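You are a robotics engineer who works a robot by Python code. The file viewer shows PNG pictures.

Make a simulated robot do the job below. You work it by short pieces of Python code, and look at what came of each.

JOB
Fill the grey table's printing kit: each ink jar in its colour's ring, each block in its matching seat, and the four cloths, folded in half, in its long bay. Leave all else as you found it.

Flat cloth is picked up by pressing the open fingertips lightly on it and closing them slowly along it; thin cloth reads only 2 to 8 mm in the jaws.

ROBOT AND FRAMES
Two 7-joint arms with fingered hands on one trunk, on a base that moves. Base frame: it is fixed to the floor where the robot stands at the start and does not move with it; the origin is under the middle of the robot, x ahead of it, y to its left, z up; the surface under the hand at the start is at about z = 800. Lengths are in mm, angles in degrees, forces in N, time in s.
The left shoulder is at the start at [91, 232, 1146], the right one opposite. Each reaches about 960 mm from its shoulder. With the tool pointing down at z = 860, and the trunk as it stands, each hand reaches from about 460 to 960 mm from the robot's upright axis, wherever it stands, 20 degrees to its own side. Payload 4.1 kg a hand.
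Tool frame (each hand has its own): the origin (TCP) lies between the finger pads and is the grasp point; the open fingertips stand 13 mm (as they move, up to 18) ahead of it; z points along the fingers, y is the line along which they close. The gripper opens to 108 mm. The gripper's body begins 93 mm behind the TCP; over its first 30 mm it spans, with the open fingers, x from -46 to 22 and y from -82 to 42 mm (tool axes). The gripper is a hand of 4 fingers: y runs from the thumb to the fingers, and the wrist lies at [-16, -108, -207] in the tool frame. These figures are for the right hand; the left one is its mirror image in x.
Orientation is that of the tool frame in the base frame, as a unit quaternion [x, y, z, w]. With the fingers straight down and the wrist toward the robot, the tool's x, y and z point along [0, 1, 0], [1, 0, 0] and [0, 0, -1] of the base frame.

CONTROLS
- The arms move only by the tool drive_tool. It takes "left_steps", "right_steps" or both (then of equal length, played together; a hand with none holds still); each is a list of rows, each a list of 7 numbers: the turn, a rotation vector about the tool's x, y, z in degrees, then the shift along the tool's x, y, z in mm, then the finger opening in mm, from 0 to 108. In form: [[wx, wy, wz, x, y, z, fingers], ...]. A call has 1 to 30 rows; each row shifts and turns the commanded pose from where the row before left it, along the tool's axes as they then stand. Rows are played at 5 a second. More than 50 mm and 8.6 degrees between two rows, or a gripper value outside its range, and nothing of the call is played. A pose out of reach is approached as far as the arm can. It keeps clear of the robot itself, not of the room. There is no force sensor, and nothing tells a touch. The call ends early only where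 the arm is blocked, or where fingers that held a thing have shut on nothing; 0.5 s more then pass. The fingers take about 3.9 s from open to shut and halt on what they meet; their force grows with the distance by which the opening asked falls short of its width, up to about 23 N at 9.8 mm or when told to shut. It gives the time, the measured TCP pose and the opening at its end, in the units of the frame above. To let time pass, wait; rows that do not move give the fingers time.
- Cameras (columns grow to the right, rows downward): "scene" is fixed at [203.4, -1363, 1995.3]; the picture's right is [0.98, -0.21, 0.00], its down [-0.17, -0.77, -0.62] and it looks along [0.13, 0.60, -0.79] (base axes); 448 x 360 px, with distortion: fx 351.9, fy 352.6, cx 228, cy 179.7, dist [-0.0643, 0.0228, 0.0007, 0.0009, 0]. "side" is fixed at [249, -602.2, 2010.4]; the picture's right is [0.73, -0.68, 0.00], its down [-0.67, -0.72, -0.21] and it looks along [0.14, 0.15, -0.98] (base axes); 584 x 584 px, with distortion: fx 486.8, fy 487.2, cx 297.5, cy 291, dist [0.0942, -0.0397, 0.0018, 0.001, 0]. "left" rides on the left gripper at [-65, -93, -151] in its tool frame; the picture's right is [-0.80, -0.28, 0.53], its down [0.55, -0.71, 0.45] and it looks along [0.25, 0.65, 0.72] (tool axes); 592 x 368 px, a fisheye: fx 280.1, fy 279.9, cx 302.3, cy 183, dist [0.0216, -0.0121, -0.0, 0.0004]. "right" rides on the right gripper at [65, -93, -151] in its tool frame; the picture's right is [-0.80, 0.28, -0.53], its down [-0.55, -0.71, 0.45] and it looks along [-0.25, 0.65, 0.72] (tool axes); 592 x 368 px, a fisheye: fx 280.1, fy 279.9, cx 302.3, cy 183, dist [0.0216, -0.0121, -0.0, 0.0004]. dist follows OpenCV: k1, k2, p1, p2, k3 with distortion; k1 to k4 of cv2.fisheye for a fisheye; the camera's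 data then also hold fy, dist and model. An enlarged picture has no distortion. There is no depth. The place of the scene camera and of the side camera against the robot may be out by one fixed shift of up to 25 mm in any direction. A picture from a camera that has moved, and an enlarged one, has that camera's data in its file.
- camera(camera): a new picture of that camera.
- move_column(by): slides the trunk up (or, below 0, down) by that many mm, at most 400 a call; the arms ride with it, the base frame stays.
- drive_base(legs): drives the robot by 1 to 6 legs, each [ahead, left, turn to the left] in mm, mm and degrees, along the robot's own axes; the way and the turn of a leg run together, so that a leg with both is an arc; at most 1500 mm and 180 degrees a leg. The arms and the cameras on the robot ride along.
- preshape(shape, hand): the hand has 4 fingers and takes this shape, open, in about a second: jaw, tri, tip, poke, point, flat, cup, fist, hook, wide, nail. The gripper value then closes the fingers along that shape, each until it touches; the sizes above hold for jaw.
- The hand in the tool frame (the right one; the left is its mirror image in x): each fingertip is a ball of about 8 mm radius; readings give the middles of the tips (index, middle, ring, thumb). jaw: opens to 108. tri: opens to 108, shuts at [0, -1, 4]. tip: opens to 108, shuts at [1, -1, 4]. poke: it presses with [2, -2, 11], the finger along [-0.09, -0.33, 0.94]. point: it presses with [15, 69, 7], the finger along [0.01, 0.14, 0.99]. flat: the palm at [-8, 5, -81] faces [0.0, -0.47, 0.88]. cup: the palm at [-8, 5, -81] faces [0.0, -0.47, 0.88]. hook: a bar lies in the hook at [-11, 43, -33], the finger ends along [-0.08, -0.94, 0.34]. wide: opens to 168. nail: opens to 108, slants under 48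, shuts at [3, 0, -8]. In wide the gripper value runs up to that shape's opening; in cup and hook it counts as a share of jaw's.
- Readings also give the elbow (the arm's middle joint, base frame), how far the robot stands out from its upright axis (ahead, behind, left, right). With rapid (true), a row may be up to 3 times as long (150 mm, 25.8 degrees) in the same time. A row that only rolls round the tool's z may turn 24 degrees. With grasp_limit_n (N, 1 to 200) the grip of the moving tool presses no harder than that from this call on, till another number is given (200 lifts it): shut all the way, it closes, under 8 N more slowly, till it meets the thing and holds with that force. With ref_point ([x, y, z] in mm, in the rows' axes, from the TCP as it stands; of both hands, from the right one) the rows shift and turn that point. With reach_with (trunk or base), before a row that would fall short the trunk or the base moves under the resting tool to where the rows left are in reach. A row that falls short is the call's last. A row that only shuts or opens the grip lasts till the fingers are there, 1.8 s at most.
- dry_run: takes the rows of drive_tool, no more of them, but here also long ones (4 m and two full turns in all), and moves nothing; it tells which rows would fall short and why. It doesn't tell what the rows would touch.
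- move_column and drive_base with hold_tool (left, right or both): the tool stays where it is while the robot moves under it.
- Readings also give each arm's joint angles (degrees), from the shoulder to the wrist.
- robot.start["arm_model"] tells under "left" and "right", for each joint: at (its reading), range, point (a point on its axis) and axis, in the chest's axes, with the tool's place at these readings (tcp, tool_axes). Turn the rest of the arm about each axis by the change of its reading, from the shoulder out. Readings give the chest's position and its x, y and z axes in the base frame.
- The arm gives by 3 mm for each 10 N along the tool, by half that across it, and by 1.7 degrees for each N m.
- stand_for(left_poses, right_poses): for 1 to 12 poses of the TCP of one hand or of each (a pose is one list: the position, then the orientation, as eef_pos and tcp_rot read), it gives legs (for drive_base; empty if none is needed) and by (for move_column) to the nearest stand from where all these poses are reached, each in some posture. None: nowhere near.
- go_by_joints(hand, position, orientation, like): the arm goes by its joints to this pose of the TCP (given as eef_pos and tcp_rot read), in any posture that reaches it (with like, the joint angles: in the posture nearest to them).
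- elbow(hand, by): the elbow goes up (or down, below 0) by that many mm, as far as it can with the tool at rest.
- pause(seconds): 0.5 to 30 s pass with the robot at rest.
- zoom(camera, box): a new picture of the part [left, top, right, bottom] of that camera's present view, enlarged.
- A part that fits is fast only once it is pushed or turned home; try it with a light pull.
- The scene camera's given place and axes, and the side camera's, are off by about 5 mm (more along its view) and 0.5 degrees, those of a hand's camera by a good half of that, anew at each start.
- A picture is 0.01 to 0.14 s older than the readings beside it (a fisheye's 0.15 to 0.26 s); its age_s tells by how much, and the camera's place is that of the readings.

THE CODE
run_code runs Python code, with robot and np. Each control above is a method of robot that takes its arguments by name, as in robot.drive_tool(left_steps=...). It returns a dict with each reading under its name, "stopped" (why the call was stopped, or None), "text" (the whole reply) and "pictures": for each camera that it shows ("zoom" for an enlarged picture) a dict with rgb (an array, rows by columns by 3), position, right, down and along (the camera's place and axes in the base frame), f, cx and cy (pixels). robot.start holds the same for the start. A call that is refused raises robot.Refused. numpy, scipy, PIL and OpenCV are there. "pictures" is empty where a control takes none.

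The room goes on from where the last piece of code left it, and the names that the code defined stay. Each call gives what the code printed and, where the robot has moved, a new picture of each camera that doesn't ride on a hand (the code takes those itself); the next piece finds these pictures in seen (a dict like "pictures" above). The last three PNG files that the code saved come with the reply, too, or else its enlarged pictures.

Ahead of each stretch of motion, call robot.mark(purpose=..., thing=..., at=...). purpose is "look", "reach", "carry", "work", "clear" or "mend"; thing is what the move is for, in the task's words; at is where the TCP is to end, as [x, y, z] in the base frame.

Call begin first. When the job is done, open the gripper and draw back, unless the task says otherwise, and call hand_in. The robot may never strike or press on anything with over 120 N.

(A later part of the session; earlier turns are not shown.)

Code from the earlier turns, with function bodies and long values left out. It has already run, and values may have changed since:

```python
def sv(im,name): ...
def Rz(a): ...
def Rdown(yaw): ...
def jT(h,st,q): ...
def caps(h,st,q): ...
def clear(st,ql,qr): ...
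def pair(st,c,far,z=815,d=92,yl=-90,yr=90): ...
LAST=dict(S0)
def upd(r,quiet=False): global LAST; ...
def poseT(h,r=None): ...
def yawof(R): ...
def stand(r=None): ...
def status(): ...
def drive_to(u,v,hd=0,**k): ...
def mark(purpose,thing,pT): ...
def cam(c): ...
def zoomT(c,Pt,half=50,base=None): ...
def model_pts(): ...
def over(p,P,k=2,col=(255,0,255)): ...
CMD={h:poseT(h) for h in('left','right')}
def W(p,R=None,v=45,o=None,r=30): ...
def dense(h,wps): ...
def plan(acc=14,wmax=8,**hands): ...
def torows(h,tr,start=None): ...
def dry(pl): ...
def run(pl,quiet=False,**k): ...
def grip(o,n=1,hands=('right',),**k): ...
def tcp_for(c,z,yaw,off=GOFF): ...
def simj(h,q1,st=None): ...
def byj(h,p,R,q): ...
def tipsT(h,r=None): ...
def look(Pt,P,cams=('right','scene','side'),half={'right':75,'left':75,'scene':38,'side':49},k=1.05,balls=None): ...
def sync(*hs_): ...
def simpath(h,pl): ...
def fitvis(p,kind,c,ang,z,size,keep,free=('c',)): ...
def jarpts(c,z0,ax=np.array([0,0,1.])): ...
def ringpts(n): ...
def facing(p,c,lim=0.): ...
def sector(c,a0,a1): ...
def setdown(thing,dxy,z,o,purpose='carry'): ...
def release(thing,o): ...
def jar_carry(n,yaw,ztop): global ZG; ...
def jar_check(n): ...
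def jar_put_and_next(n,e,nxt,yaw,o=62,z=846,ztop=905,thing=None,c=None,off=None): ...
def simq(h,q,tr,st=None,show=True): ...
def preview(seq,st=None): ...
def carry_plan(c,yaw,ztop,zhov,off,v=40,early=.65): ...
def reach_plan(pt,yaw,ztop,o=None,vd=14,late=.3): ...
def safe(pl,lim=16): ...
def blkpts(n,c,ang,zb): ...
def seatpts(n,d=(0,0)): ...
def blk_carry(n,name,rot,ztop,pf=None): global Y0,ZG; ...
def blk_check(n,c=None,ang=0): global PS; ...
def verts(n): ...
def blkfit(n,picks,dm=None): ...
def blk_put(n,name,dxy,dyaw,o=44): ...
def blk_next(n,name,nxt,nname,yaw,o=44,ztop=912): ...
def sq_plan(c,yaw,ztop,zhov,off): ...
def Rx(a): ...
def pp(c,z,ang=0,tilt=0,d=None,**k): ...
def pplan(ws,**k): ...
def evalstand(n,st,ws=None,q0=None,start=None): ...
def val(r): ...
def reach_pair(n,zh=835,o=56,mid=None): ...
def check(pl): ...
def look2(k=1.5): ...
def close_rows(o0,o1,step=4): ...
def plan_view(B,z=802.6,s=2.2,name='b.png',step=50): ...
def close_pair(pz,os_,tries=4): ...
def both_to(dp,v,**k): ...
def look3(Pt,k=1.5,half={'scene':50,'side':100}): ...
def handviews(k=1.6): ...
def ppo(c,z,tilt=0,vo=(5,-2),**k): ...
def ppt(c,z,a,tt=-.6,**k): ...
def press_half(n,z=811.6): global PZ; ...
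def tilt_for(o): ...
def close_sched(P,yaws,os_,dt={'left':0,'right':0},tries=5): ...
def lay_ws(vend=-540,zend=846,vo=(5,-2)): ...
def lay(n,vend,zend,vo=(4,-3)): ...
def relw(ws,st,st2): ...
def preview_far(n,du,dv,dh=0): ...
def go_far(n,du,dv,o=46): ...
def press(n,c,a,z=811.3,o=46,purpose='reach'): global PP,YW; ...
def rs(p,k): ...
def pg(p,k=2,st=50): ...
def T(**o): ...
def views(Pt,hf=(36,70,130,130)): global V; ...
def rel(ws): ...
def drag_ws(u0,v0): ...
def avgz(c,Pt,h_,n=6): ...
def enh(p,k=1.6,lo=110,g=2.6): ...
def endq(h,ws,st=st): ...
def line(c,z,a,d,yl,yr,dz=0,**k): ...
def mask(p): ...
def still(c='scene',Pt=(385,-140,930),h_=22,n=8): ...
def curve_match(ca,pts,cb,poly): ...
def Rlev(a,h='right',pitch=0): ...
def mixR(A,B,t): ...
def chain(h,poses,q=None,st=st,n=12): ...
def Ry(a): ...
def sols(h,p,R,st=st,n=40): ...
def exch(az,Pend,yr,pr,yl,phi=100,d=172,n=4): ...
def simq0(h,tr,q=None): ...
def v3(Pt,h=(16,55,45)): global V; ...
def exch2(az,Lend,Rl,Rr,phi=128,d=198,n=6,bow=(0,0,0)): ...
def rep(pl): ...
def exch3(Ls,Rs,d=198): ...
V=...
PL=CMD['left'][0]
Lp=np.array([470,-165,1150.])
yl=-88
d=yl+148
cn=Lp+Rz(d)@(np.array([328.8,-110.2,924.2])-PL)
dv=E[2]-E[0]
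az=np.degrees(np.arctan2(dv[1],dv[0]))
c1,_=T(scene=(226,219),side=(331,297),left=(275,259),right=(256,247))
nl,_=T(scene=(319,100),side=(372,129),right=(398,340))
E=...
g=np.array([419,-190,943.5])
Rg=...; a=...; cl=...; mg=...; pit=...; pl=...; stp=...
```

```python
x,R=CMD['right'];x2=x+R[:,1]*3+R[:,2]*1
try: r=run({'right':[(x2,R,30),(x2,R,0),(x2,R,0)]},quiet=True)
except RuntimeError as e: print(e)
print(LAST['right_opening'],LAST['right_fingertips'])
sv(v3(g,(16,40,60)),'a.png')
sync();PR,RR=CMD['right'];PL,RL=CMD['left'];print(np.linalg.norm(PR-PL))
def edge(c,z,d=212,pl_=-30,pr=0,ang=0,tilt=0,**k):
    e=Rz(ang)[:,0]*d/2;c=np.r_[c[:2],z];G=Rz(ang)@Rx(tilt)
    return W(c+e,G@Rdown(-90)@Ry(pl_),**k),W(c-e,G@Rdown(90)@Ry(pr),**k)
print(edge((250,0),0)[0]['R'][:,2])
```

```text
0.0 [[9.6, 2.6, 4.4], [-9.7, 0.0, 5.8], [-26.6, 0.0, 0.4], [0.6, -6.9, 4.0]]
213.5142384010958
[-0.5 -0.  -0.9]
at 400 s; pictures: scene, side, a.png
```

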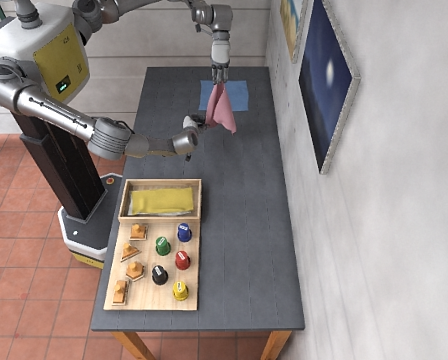

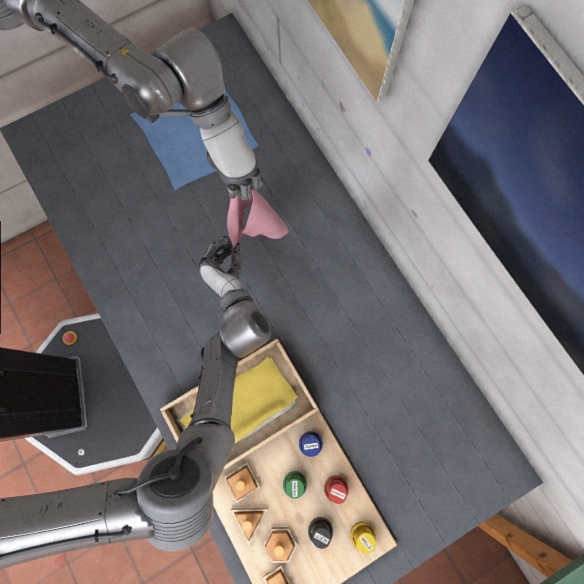

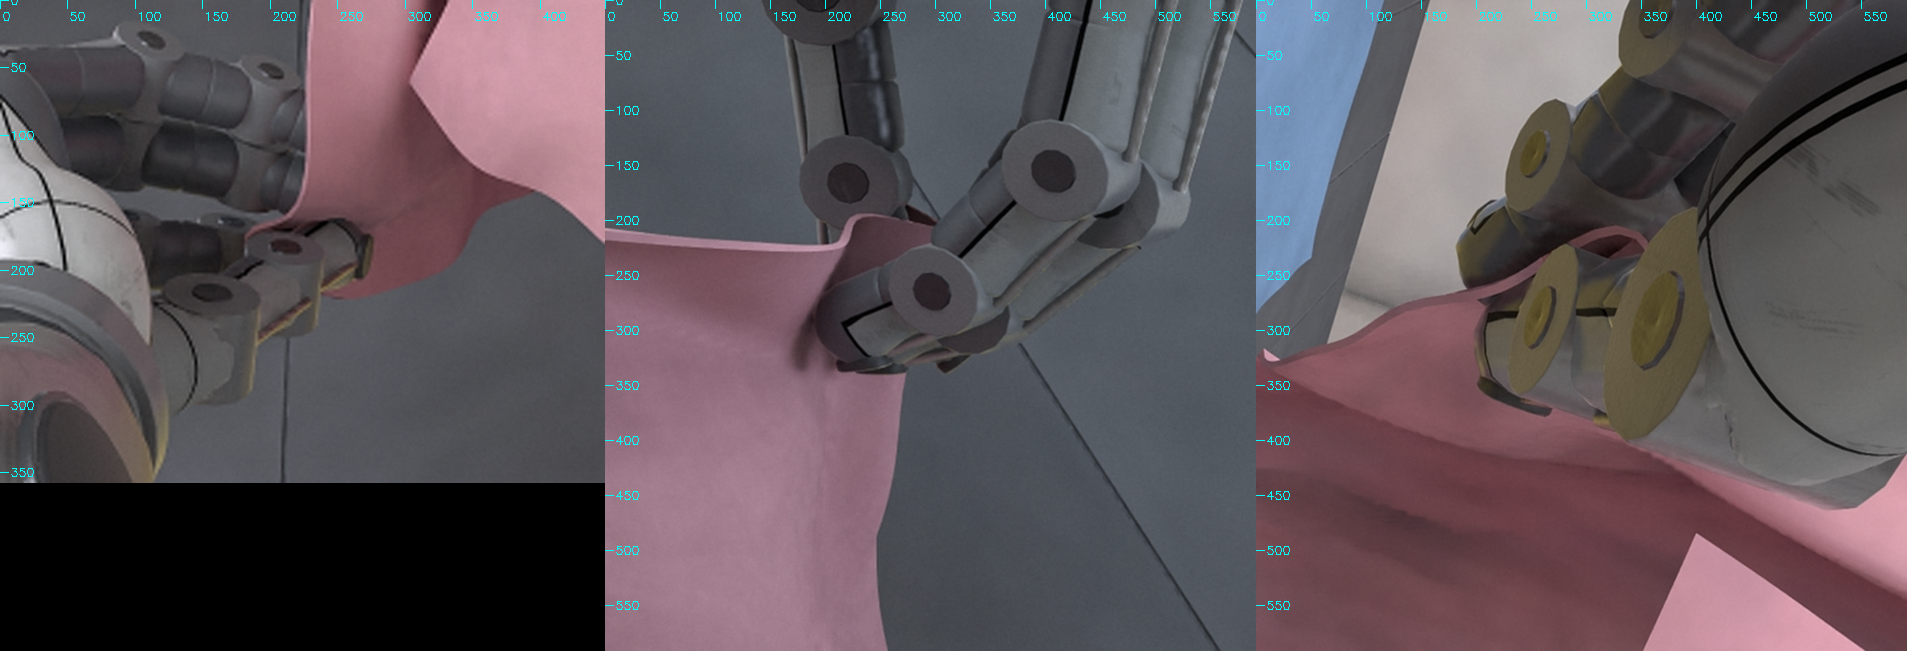

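```python
def swing(cend,zend,d=213,n=5,pl_=-30,pr=5):
    E=edge(cend,zend,d,pl_,pr);L=[];R=[];e0=PR-PL;f0=np.degrees(np.arccos(e0[2]/np.linalg.norm(e0)));a0=np.degrees(np.arctan2(e0[1],e0[0]))%360
    for t in np.linspace(0,1,n+1)[1:]:
        f=np.radians(f0+(90-f0)*t);a=np.radians(a0+(180-a0)*t);p=PL+(E[0]['p']-PL)*t**1.3
        e=np.array([np.sin(f)*np.cos(a),np.sin(f)*np.sin(a),np.cos(f)])
        L.append(W(p,mixR(RL,E[0]['R'],t),v=28,r=60));R.append(W(p+e*(d-3*np.sin(np.pi*t)),mixR(RR,E[1]['R'],t),v=28,r=60))
    return list(zip(L,R))
BC=243
fold=[edge((BC,-540),1095,v=30,r=30),edge((BC,-535),1055,v=15),edge((BC,-430),945,v=18),edge((BC,-500),920,v=18),edge((BC,-548),866,v=14)]
for ce in((330,-300),(350,-260),(300,-360)):
    ws=swing(ce,1105);pl=pplan(ws+fold);Q,cl,mg,stp=rep(pl)
    print(np.c_[np.degrees(Q['left'][::5]).round(),np.degrees(Q['right'][::5]).round()].astype(int))
```

```text
n 45 step [ 7.  5. 20. 10. 24.  6.  5.] min [ 63.  -4. -70.  32.  88. -71. -35.] max [ 82.  71. -44. 109. 122. -55.  -8.] err 13.7 end [ 63.  -4. -44.  35.  88. -66. -32.]
  n 45 step [ 9.  6.  8.  6. 15.  8. 16.] min [  80.   24. -147.   84.  -19.   -1.  -48.] max [ 131.   76. -112.  126.   77.   40.   68.] err 0.3 end [  80.   64. -134.  103.  -15.   27.   49.]
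  clear [139 185 153] margin [19, 0]
[[  70   71  -58  109  106  -59  -19   80   24 -116   84   47   31  -48]
 [  71   65  -59  102  112  -63  -20   83   34 -113  106   55   11  -40]
 [  72   58  -59   94  117  -67  -19   96   42 -115  123   68   -1  -24]
 [  73   49  -60   84  121  -70  -19  130   29 -146  126   68   26   13]
 [  76   36  -62   78  119  -67  -12  124   51 -147  123   12   28   59]
 [  82   19  -65   65  115  -62   -8  117   75 -147  118  -18   40   68]
 [  76   19  -67   67  113  -59  -11  107   70 -144  119  -18   30   64]
 [  69   26  -69   75  111  -55  -14   96   61 -139  120  -16   17   64]
 [  69   12  -68   55  111  -57  -23   88   64 -137  112  -16   22   56]
 [  63   -4  -44   35   88  -66  -32   80   64 -134  103  -15   27   49]]
  n 47 step [ 2. 10. 24. 19. 20.  6. 10.] min [ 68. -11. -70.  12.  92. -74. -45.] max [ 82.  71. -39. 109. 124. -54.  -9.] err 15.6 end [ 72. -11. -40.  12.  93. -67. -45.]
  n 47 step [10.  6. 10.  5. 11. 10. 12.] min [  80.   22. -147.   84.  -19.   -3.  -48.] max [ 134.   76. -110.  124.   80.   40.   68.] err 0.3 end [  80.   64. -134.  103.  -15.   27.   49.]
  clear [141 185 134] margin [10, 0]
[[  70   71  -58  109  106  -59  -19   80   24 -116   84   47   31  -48]
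 [  70   66  -58  102  112  -63  -21   83   33 -112  105   55   11  -40]
 [  71   60  -59   93  118  -68  -22   94   39 -112  121   69   -3  -24]
 [  72   52  -59   83  123  -73  -22  129   25 -142  122   70   25   15]
 [  75   41  -61   78  121  -69  -16  128   41 -147  123   31   27   49]
 [  80   25  -64   70  116  -63   -9  119   67 -147  120  -11   35   68]
 [  79   17  -66   64  114  -60  -11  111   74 -146  118  -18   36   64]
 [  72   24  -69   73  112  -56  -13  100   64 -141  120  -16   22   64]
 [  68   19  -69   65  111  -55  -19   91   62 -138  116  -16   19   60]
 [  70    0  -63   31  112  -61  -35   83   64 -135  106  -15   25   52]]
  n 43 step [ 4. 12. 25. 25. 18.  6. 13.] min [ 67. -12. -69.   7.  94. -68. -48.] max [ 82.  71. -38. 109. 119. -55.  -8.] err 14.0 end [ 74. -12. -39.   7.  94. -67. -48.]
  n 43 step [ 8.  5.  7.  6. 18.  6. 20.] min [  80.   24. -147.   84.  -19.    1.  -48.] max [ 126.   76. -113.  130.   71.   40.   69.] err 0.3 end [  80.   64. -134.  103.  -15.   27.   49.]
  clear [139 183 181] margin [5, 0]
[[  70   71  -58  109  106  -59  -19   80   24 -116   84   47   31  -48]
 [  71   65  -59  103  111  -62  -18   83   36 -113  107   55   12  -40]
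 [  73   56  -60   96  114  -65  -15   97   45 -119  125   67    2  -24]
 [  74   45  -61   87  118  -67  -13  126   39 -147  129   53   22   17]
 [  78   30  -63   75  116  -64   -9  121   62 -147  122   -5   32   67]
 [  80   16  -65   63  113  -61  -10  113   75 -147  117  -19   38   65]
 [  73   22  -68   71  111  -57  -12  102   67 -142  120  -17   25   64]
 [  67   22  -69   70  110  -55  -17   92   60 -138  118  -16   17   61]
 [  69    5  -65   42  111  -59  -29   84   64 -136  108  -16   24   53]]
at 400 s; pictures: none, as the robot has not moved
```

```python
def swing2(cend,zend,d=213,pl_=-28,pr=5):
    E=edge(cend,zend,d,pl_,pr);L=[];R=[];e0=PR-PL;f0=np.degrees(np.arccos(e0[2]/np.linalg.norm(e0)));a0=np.degrees(np.arctan2(e0[1],e0[0]))%360
    for t,Rr in((.2,Rdown(98)@Ry(-42)),(.4,Rdown(84)@Ry(-18)),(.6,Rdown(84)@Ry(0)),(.8,Rdown(87)@Ry(5)),(1,E[1]['R'])):
        f=np.radians(f0+(90-f0)*t);a=np.radians(a0+(180-a0)*t);p=PL+(E[0]['p']-PL)*t**1.1
        e=np.array([np.sin(f)*np.cos(a),np.sin(f)*np.sin(a),np.cos(f)])
        L.append(W(p,mixR(RL,E[0]['R'],t),v=28,r=60));R.append(W(p+e*(d-3*np.sin(np.pi*t)),Rr,v=28,r=60))
    return list(zip(L,R))
st=stand()
for ce,du,dv in(((330,-300),0,-60),((330,-300),0,-100),((310,-330),-10,-90)):
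    ws=swing2(ce,1100);st2=(st[0]+du,st[1]+dv)+tuple(st[2:]);pl=pplan(ws+[relw(w,st,st2) for w in fold]);Q,cl,mg,stp=rep(pl)
    print(np.c_[np.degrees(Q['left'][::5]).round(),np.degrees(Q['right'][::5]).round()].astype(int))
```

```text
n 48 step [1. 3. 1. 5. 2. 2. 2.] min [ 64.  10. -70.  49. 106. -69. -29.] max [ 78.  71. -58. 109. 120. -54.  -5.] err 0.3 end [ 65.  10. -67.  49. 110. -57. -29.]
  n 48 step [ 6.  5.  8.  5.  7. 11.  5.] min [  37.   24. -116.   84.   38.  -66.  -54.] max [ 80.  74. -48. 139. 112.  31. -13.] err 0.3 end [ 37.  63. -64. 123.  89. -54. -54.]
  clear [109 174 161] margin [33, 5]
[[  70   71  -58  109  106  -59  -19   80   24 -116   84   47   31  -48]
 [  70   68  -59  106  108  -60  -20   65   31  -91  103   53   -8  -51]
 [  71   65  -59  103  110  -62  -19   54   30  -75  114   40  -42  -28]
 [  71   61  -59   99  113  -64  -19   58   33  -70  119   57  -56  -13]
 [  72   52  -60   89  118  -68  -18   66   40  -63  122   92  -64  -15]
 [  76   37  -63   82  117  -65  -10   62   59  -53  134  105  -66  -25]
 [  77   26  -66   77  113  -59   -6   51   74  -49  137  110  -63  -41]
 [  70   31  -68   82  112  -56  -10   47   64  -58  139   92  -60  -33]
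 [  64   31  -70   81  110  -54  -16   42   57  -64  135   80  -58  -32]
 [  65   18  -69   62  110  -55  -22   39   63  -64  128   87  -55  -47]]
  n 47 step [1. 3. 1. 4. 2. 2. 3.] min [ 62.  18. -70.  61. 106. -69. -25.] max [ 76.  71. -58. 109. 120. -54.  -4.] err 0.3 end [ 62.  18. -69.  61. 110. -55. -25.]
  n 47 step [ 6.  5.  8.  5.  7. 11.  5.] min [  38.   24. -116.   84.   38.  -66.  -52.] max [ 80.  70. -50. 141. 107.  31. -13.] err 0.3 end [ 38.  60. -68. 126.  83. -53. -47.]
  clear [109 153 162] margin [35, 3]
[[  70   71  -58  109  106  -59  -19   80   24 -116   84   47   31  -48]
 [  70   68  -59  106  108  -60  -20   65   31  -91  103   53   -8  -51]
 [  71   65  -59  103  110  -62  -19   54   30  -75  113   40  -42  -29]
 [  71   61  -59   99  113  -64  -19   58   33  -71  119   57  -56  -13]
 [  72   52  -60   89  118  -68  -18   66   40  -63  122   92  -63  -15]
 [  75   39  -63   85  117  -64   -9   62   59  -54  136  104  -65  -23]
 [  74   33  -67   85  113  -58   -6   52   68  -53  141  101  -62  -32]
 [  66   38  -68   89  112  -55  -11   48   57  -62  140   82  -60  -24]
 [  63   34  -69   83  110  -54  -16   43   54  -67  135   76  -58  -28]
 [  63   22  -69   68  110  -54  -22   40   59  -67  129   82  -54  -42]]
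  n 46 step [2. 3. 1. 4. 1. 1. 2.] min [ 63.  15. -69.  55. 106. -67. -28.] max [ 77.  71. -58. 109. 118. -55.  -6.] err 0.3 end [ 63.  15. -67.  55. 110. -57. -28.]
  n 46 step [ 6.  5.  8.  5.  8. 11.  5.] min [  40.   24. -116.   84.   38.  -65.  -52.] max [ 80.  70. -51. 139. 109.  31. -13.] err 0.3 end [ 40.  60. -68. 124.  86. -53. -49.]
  clear [109 166 179] margin [35, 5]
[[  70   71  -58  109  106  -59  -19   80   24 -116   84   47   31  -48]
 [  70   68  -59  106  107  -60  -19   65   32  -91  103   53   -8  -52]
 [  71   65  -59  104  109  -61  -18   53   31  -75  115   40  -42  -28]
 [  72   60  -60  100  112  -63  -17   58   35  -70  121   58  -56  -13]
 [  73   51  -61   91  116  -65  -15   65   44  -63  125   93  -62  -16]
 [  76   35  -63   82  116  -63   -8   61   64  -53  136  107  -64  -28]
 [  73   31  -66   81  113  -59   -9   53   67  -56  138  100  -61  -33]
 [  65   37  -67   86  112  -56  -14   49   55  -64  138   81  -59  -25]
 [  63   29  -69   76  110  -55  -19   44   57  -67  132   81  -56  -34]
 [  63   17  -68   58  110  -57  -27   40   60  -68  125   85  -53  -47]]
at 400 s; pictures: none, as the robot has not moved
```

```python
ws=swing2((315,-320),1100,d=214,pl_=-28,pr=10);pl=pplan(ws);Q,cl,mg,stp=rep(pl)
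assert cl.min()>60 and mg>3 and stp<14
print([round(np.linalg.norm(a[0]-b[0])) for a,b in zip(pl['left'],pl['right'])])
print(robot.dry_run(**{h+'_steps':torows(h,t) for h,t in pl.items()})['text'][:40])
mark('carry','pink cloth',pl['right'][-1][0])
r=run(pl);robot.pause(seconds=1.5)
views([315,-320,980],hf=(56,100,150,150))
```

```text
n 23 step [0. 3. 0. 3. 1. 1. 0.] min [ 70.  45. -61.  84. 106. -68. -20.] max [ 73.  71. -58. 109. 120. -59. -15.] err 0.1 end [ 73.  45. -61.  84. 120. -68. -15.]
  n 23 step [ 6.  2.  8.  5.  8. 11.  5.] min [  53.   24. -116.   84.   38.  -68.  -52.] max [ 80.  46. -58. 125. 107.  31. -13.] err 0.3 end [ 68.  46. -58. 125. 107. -68. -18.]
  clear [110 217 170] margin [35, 19]
[213, 212, 212, 211, 211, 211, 211, 211, 210, 210, 210, 210, 210, 209, 209, 209, 209, 209, 210, 210, 211, 212, 214]
every row is in reach
left fingertips at
  left err [-0.6 -1.  -0.7] [0.3 0.3 0.3]
  right err [ 0.1 -1.4  0. ] [-0.1 -0.4  0.1]
t 407.1 stand [-199.2 -171.9  -18.9 1310.1]
  left [ 421.4 -321.  1099.3] yaw -89.7 z [-27.2   0.1] open 0.0 q [ 73.  45. -60.  85. 119. -68. -14.] elb [ 341.   76. 1285.]
  right [ 208.1 -321.4 1100. ] yaw 90.1 z [-9.5 -0.1] open 0.0 q [ 70.  47. -59. 126. 107. -67. -18.] elb [  61. -711. 1275.]
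at 409 s; pictures: scene, side, a.png, b.png
```

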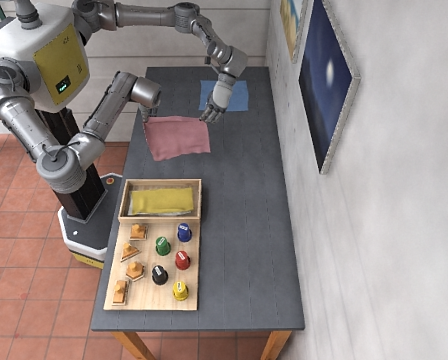

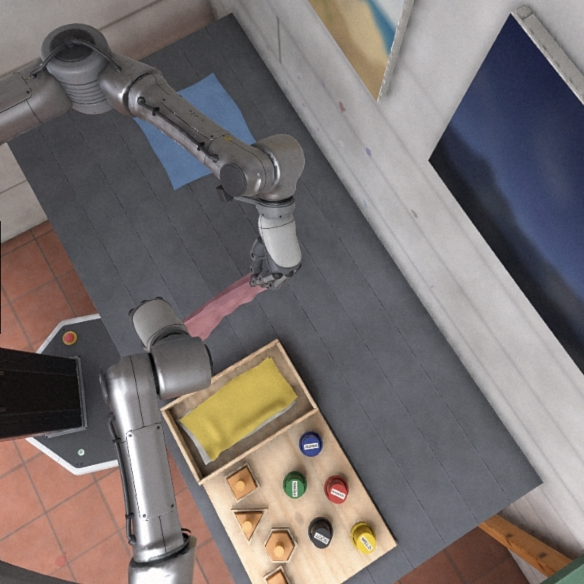

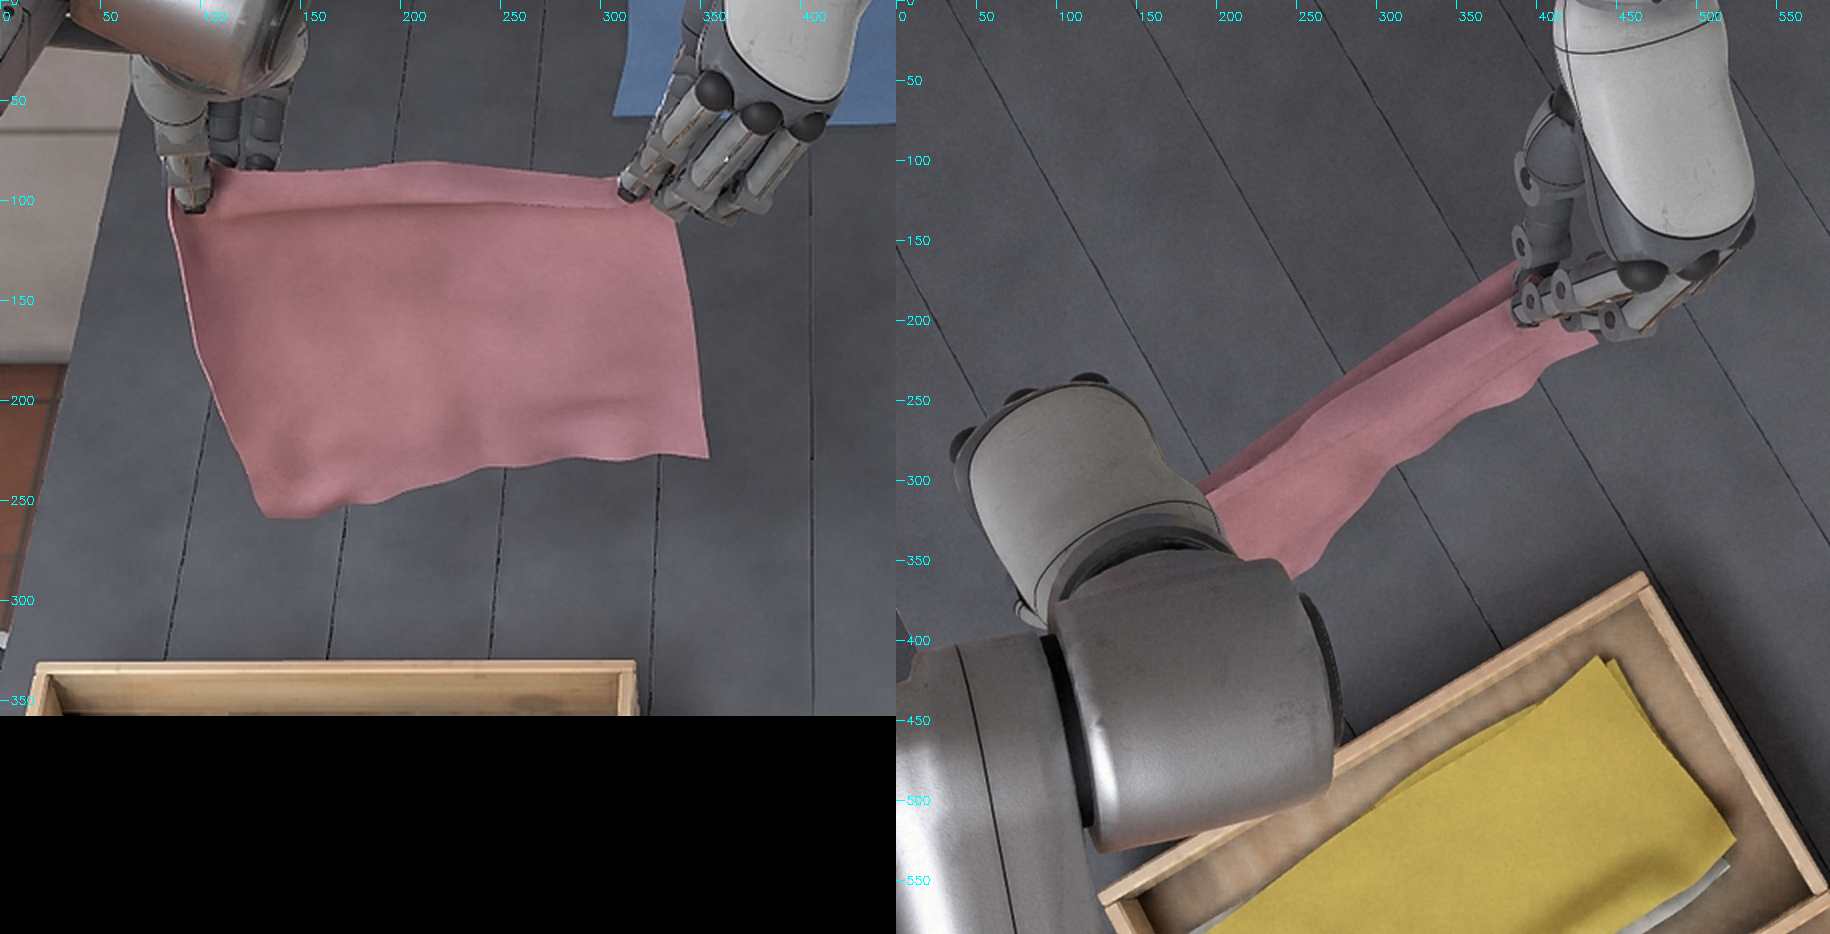

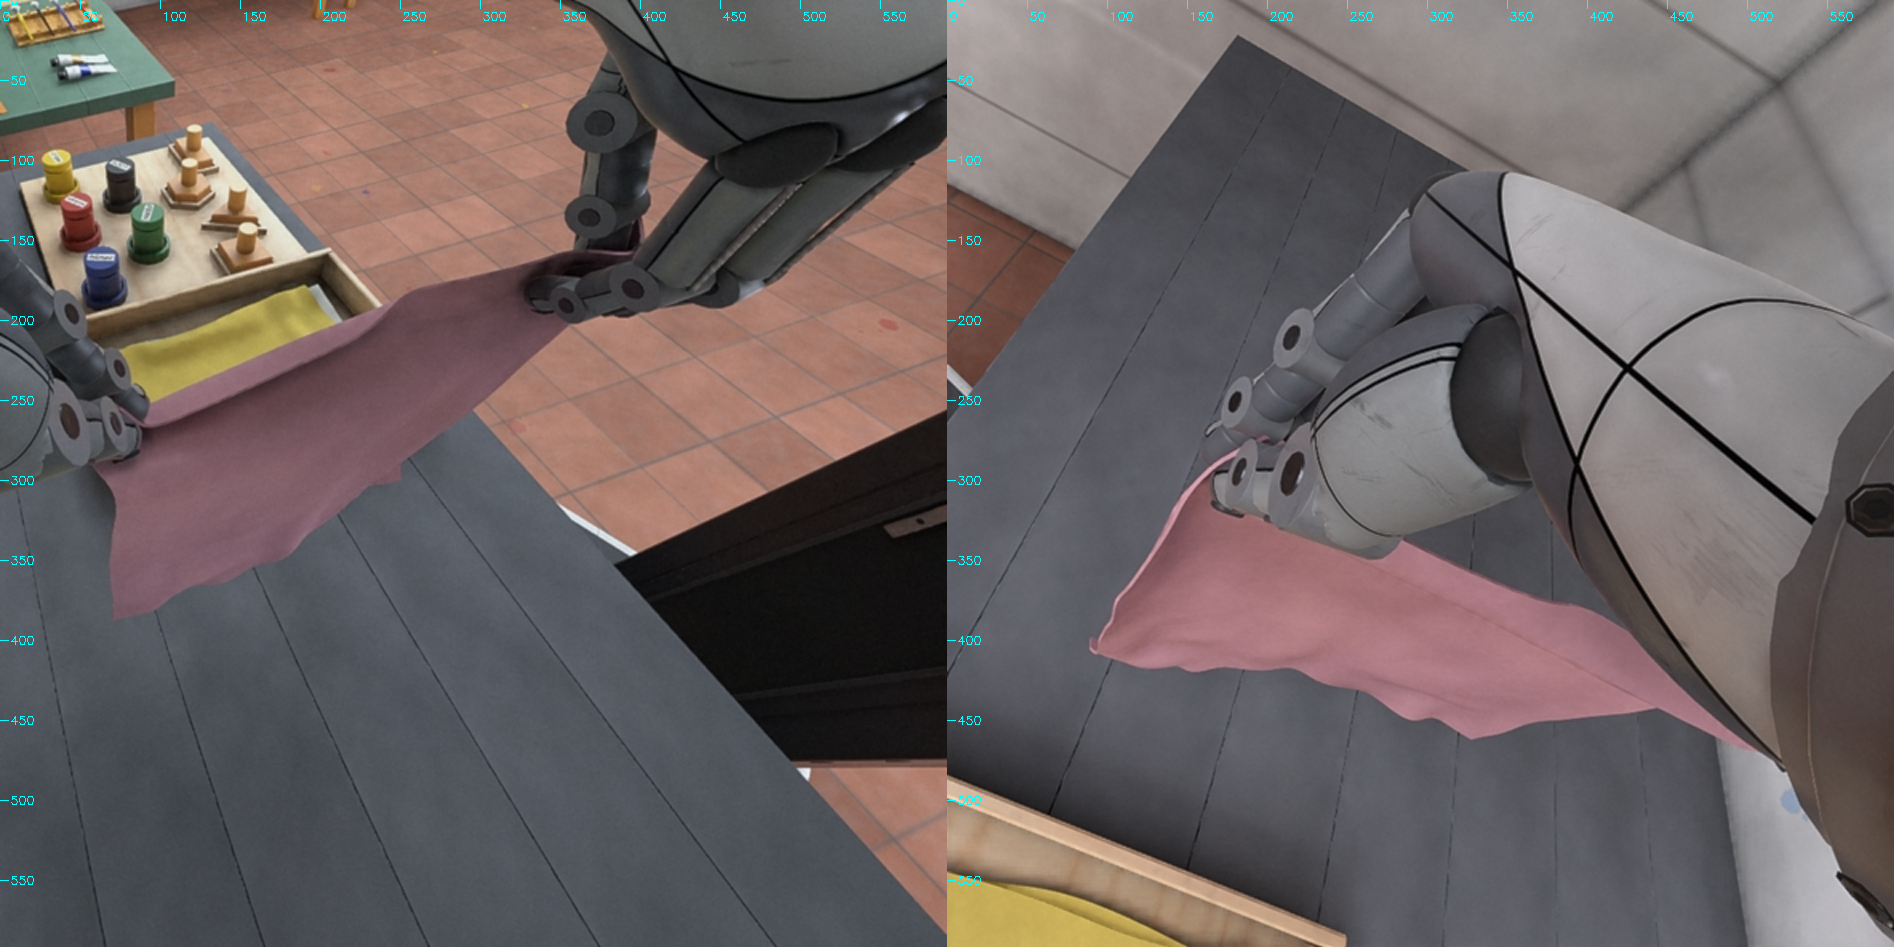

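```python
print('far',T(scene=(355,229),left=(72,386),right=(328,461)))
print('near',T(scene=(133,258),right=(93,406)),T(scene=(133,258),left=(250,300)))
E=curve_match('scene',[(155,258),(185,251),(215,242),(245,233),(285,229),(320,229)],'right',[(93,406),(115,416),(150,419),(190,418),(225,421),(260,432),(290,447),(328,461)])
plan_view((80,420,-620,-390),z=822,s=2.8,name='a.png')
```

```text
far (array([ 439.5, -303.9,  890.7]), array([2.3, 2.2, 2.5]))
near (array([ 210.3, -338.6,  882.2]), array([0.5, 0.5])) (array([ 207.7, -331.8,  874.1]), array([0.1, 0.1]))
(155, 258) [117. 416.] [ 232.9 -338.2  881.6] [0.4 0.4]
(185, 251) [151. 419.] [ 262.8 -329.   881.5] [0.3 0.3]
(215, 242) [187. 418.] [ 293.7 -316.7  882.5] [0.3 0.3]
(245, 233) [221. 421.] [ 324.9 -307.6  886.4] [0.2 0.2]
(285, 229) [261. 432.] [ 367.  -302.4  887. ] [0.3 0.3]
(320, 229) [293. 448.] [ 403.7 -302.8  886.9] [0.1 0.1]
at 409 s; pictures: a.png
```

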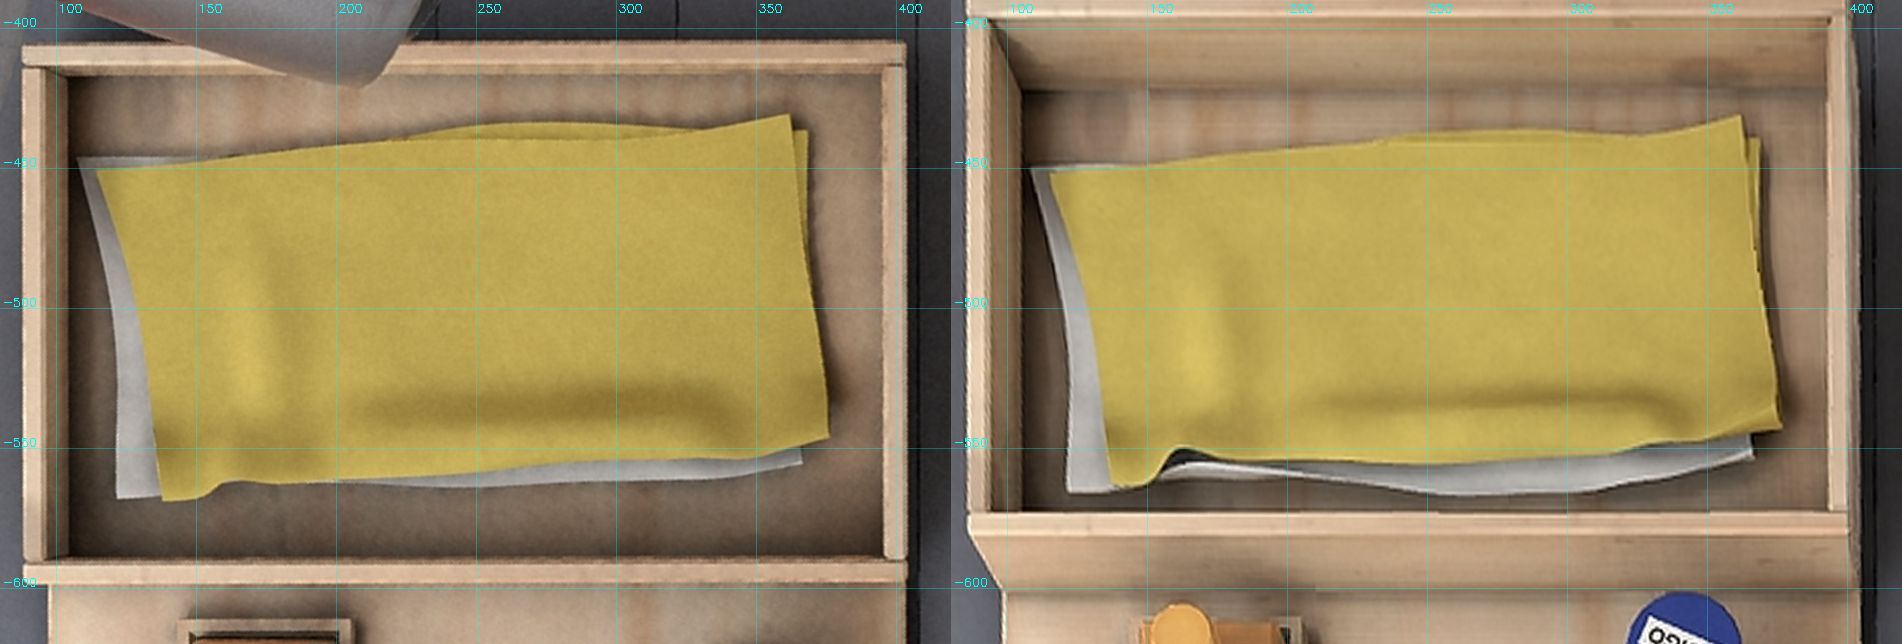

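```python
BC=245;EK=dict(d=214,pl_=-28,pr=10)
st=stand();mark('carry','pink cloth',[BC-107,-500,1000])
drive_to(st[0]-8,st[1]-68,st[2]);sync()
ws=[edge((BC,-556),1090,v=26,r=(40,14),**EK),edge((BC,-560),1046,v=12,r=8,**EK),edge((BC,-520),1030,v=10,r=15,**EK),edge((BC,-497),1012,v=10,**EK)]
pl=pplan(ws);Q,cl,mg,stp=rep(pl)
assert cl.min()>60 and mg>2.5 and stp<14
print(robot.dry_run(**{h+'_steps':torows(h,t[:30]) for h,t in pl.items()})['text'][:40])
r=run(pl)
plan_view((80,420,-620,-390),z=828,s=2.8,name='a.png');sv(handviews(),'b.png')
```

```text
leg [ 14.4 -66.9] 0.0
t 410.6 stand [-205.6 -241.8  -18.9 1310.1]
  left [ 413.2 -390.8 1099.8] yaw -89.7 z [-27.    0.1] open 0.0 q [ 73.  45. -60.  85. 119. -68. -14.] elb [ 333.    9. 1285.]
  right [ 200.  -390.7 1100.1] yaw 90.1 z [-9.6 -0.2] open 0.0 q [ 70.  47. -59. 126. 107. -67. -18.] elb [  53. -778. 1275.]
  n 19 step [1. 3. 1. 2. 1. 1. 2.] min [ 71.  24. -67.  73. 110. -68. -14.] max [ 78.  45. -60.  85. 119. -57.  -6.] err 0.2 end [ 71.  31. -67.  82. 110. -57.  -9.]
  n 19 step [2. 4. 1. 1. 2. 1. 4.] min [ 54.  47. -60. 126. 105. -71. -43.] max [ 70.  71. -52. 131. 119. -65. -18.] err 0.3 end [ 54.  62. -60. 131. 105. -65. -34.]
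  clear [143 227 181] margin [45, 13]
every row is in reach
left fingertips at
  left err [-1.7  0.1  0.6] [-0.2  0.2  0.2]
  right err [1.  0.6 0.5] [0.  0.  0.2]
t 415.2 stand [-205.6 -241.5  -18.9 1310.2]
  left [ 350.3 -496.9 1012.6] yaw -89.8 z [-27.1  -0.3] open 0.0 q [ 71.  32. -67.  83. 109. -56.  -9.] elb [ 328.  -71. 1235.]
  right [ 139.  -496.4 1012.5] yaw 90.2 z [-10.  -0.] open 0.0 q [ 54.  62. -59. 131. 105. -66. -34.] elb [ -60. -840. 1241.]
at 415 s; pictures: scene, side, a.png, b.png
```

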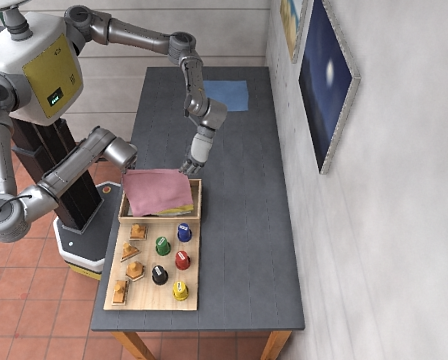

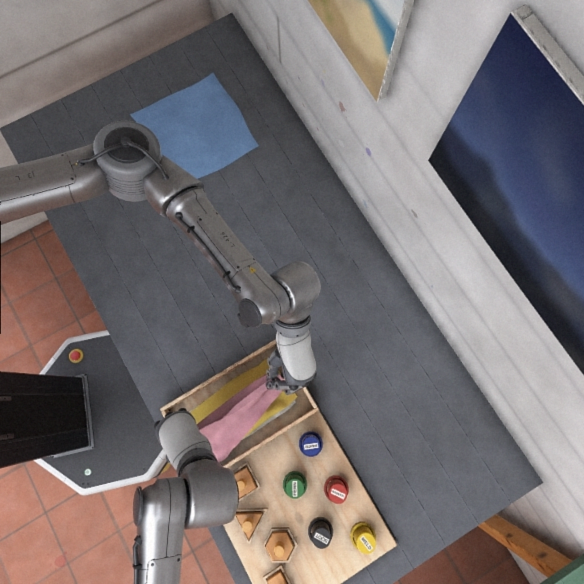

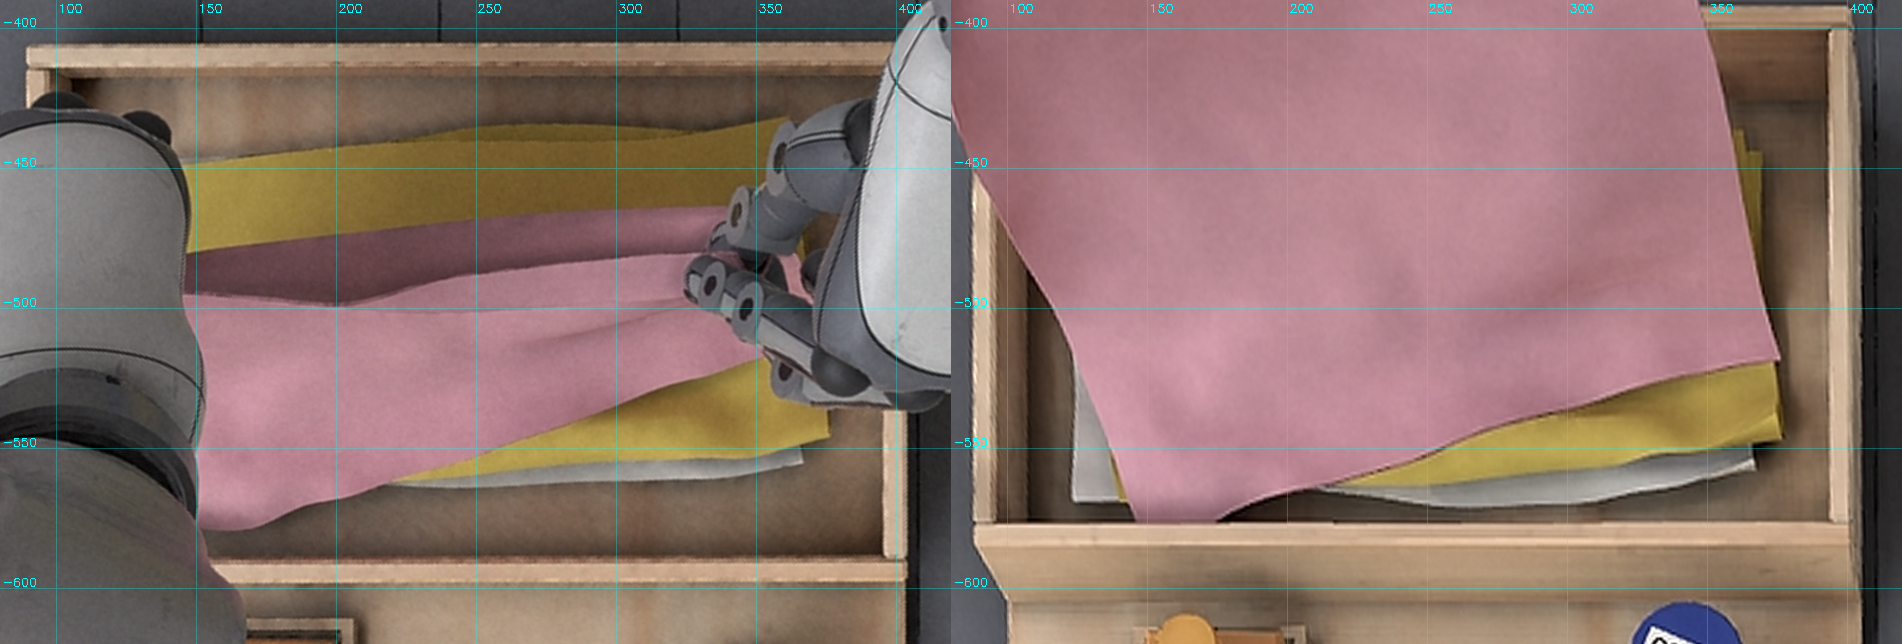

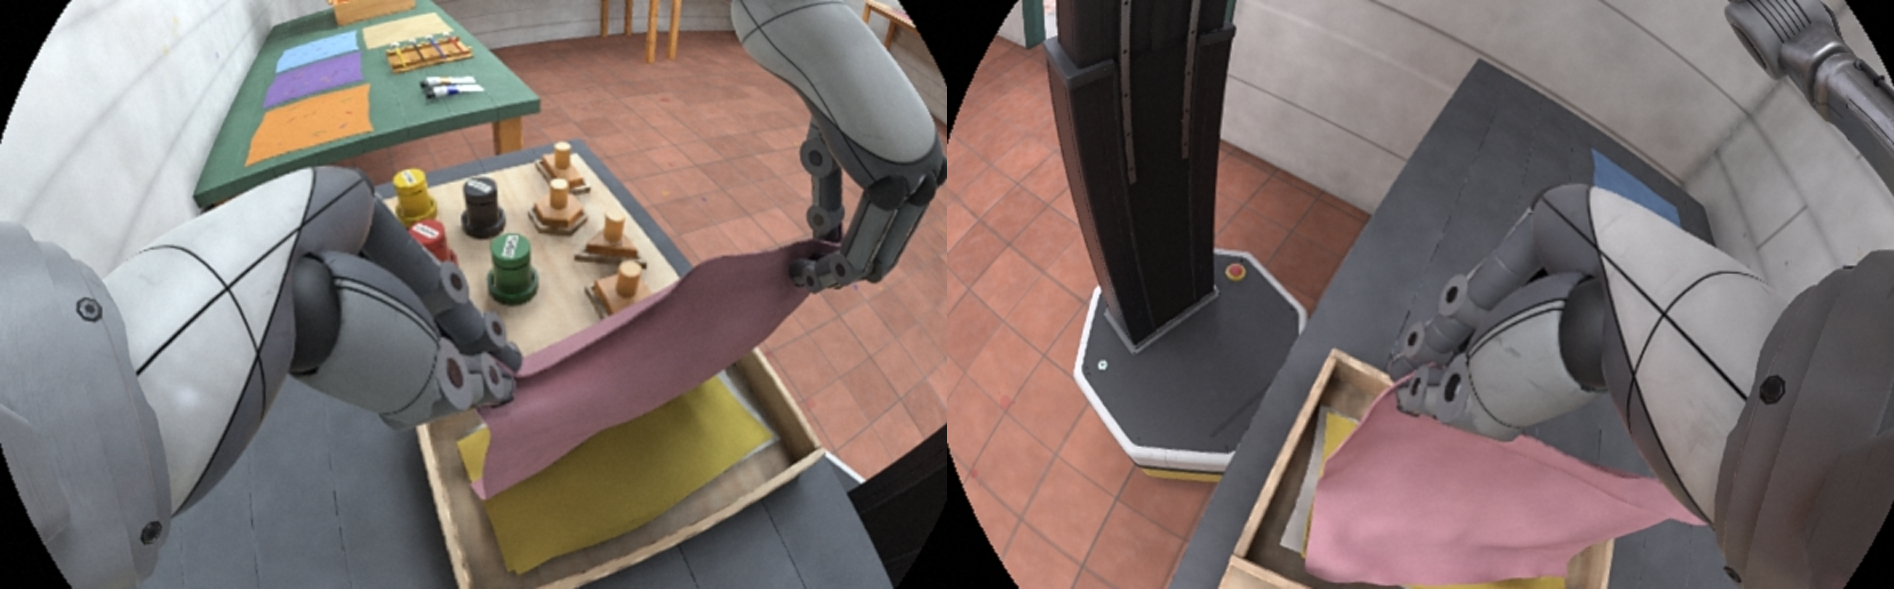

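```python
sync()
def e2(vl,zl,vr,zr,uc=240,d=213,pl_=-28,pr=10,tilt=0,**k):
    du=np.sqrt(d*d-(vl-vr)**2-(zl-zr)**2)/2;G=Rz(np.degrees(np.arctan2(vl-vr,2*du)))@Rx(tilt)
    return W([uc+du,vl,zl],G@Rdown(-90)@Ry(pl_),**k),W([uc-du,vr,zr],G@Rdown(90)@Ry(pr),**k)
ws=[e2(-535,1058,-520,1062,v=16,r=20),e2(-590,1056,-548,1062,v=12,r=6),e2(-590,1028,-548,1040,v=7,r=6),e2(-556,1012,-520,1024,v=9,r=15),e2(-520,995,-497,1005,v=10)]
pl=pplan(ws);Q,cl,mg,stp=rep(pl)
assert cl.min()>60 and mg>2.5 and stp<14
print(robot.dry_run(**{h+'_steps':torows(h,t[:30]) for h,t in pl.items()})['text'][:40])
mark('mend','pink cloth',pl['right'][-1][0])
r=run(pl)
plan_view((80,420,-620,-390),z=828,s=2.8,name='a.png');sv(handviews(),'b.png')
```

```text
n 21 step [1. 3. 1. 5. 1. 2. 3.] min [ 71.  11. -67.  52. 109. -72. -26.] max [ 80.  32. -62.  83. 115. -56.  -9.] err 0.2 end [ 71.  24. -66.  73. 112. -62. -18.]
  n 21 step [1. 2. 1. 1. 2. 1. 1.] min [ 51.  62. -60. 131. 101. -66. -34.] max [ 55.  72. -53. 134. 112. -61. -28.] err 0.2 end [ 51.  63. -60. 133. 101. -61. -28.]
  clear [141 215 229] margin [34, 10]
every row is in reach
left fingertips at
  left err [-0.4 -0.5 -1.1] [ 0.1  0.  -0.3]
  right err [ 0.  -0.8  0. ] [ 0.2 -0.   0.1]
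t 420.2 stand [-205.6 -241.5  -18.9 1310. ]
  left [ 345.4 -520.5  993.9] yaw -96.5 z [-26.7   3.2] open 0.0 q [ 71.  24. -66.  73. 112. -62. -18.] elb [ 319. -115. 1225.]
  right [ 134.3 -497.8 1005. ] yaw 83.9 z [-9.9  1.2] open 0.0 q [ 52.  64. -59. 134. 101. -61. -28.] elb [ -76. -846. 1239.]
at 420 s; pictures: scene, side, a.png, b.png
```

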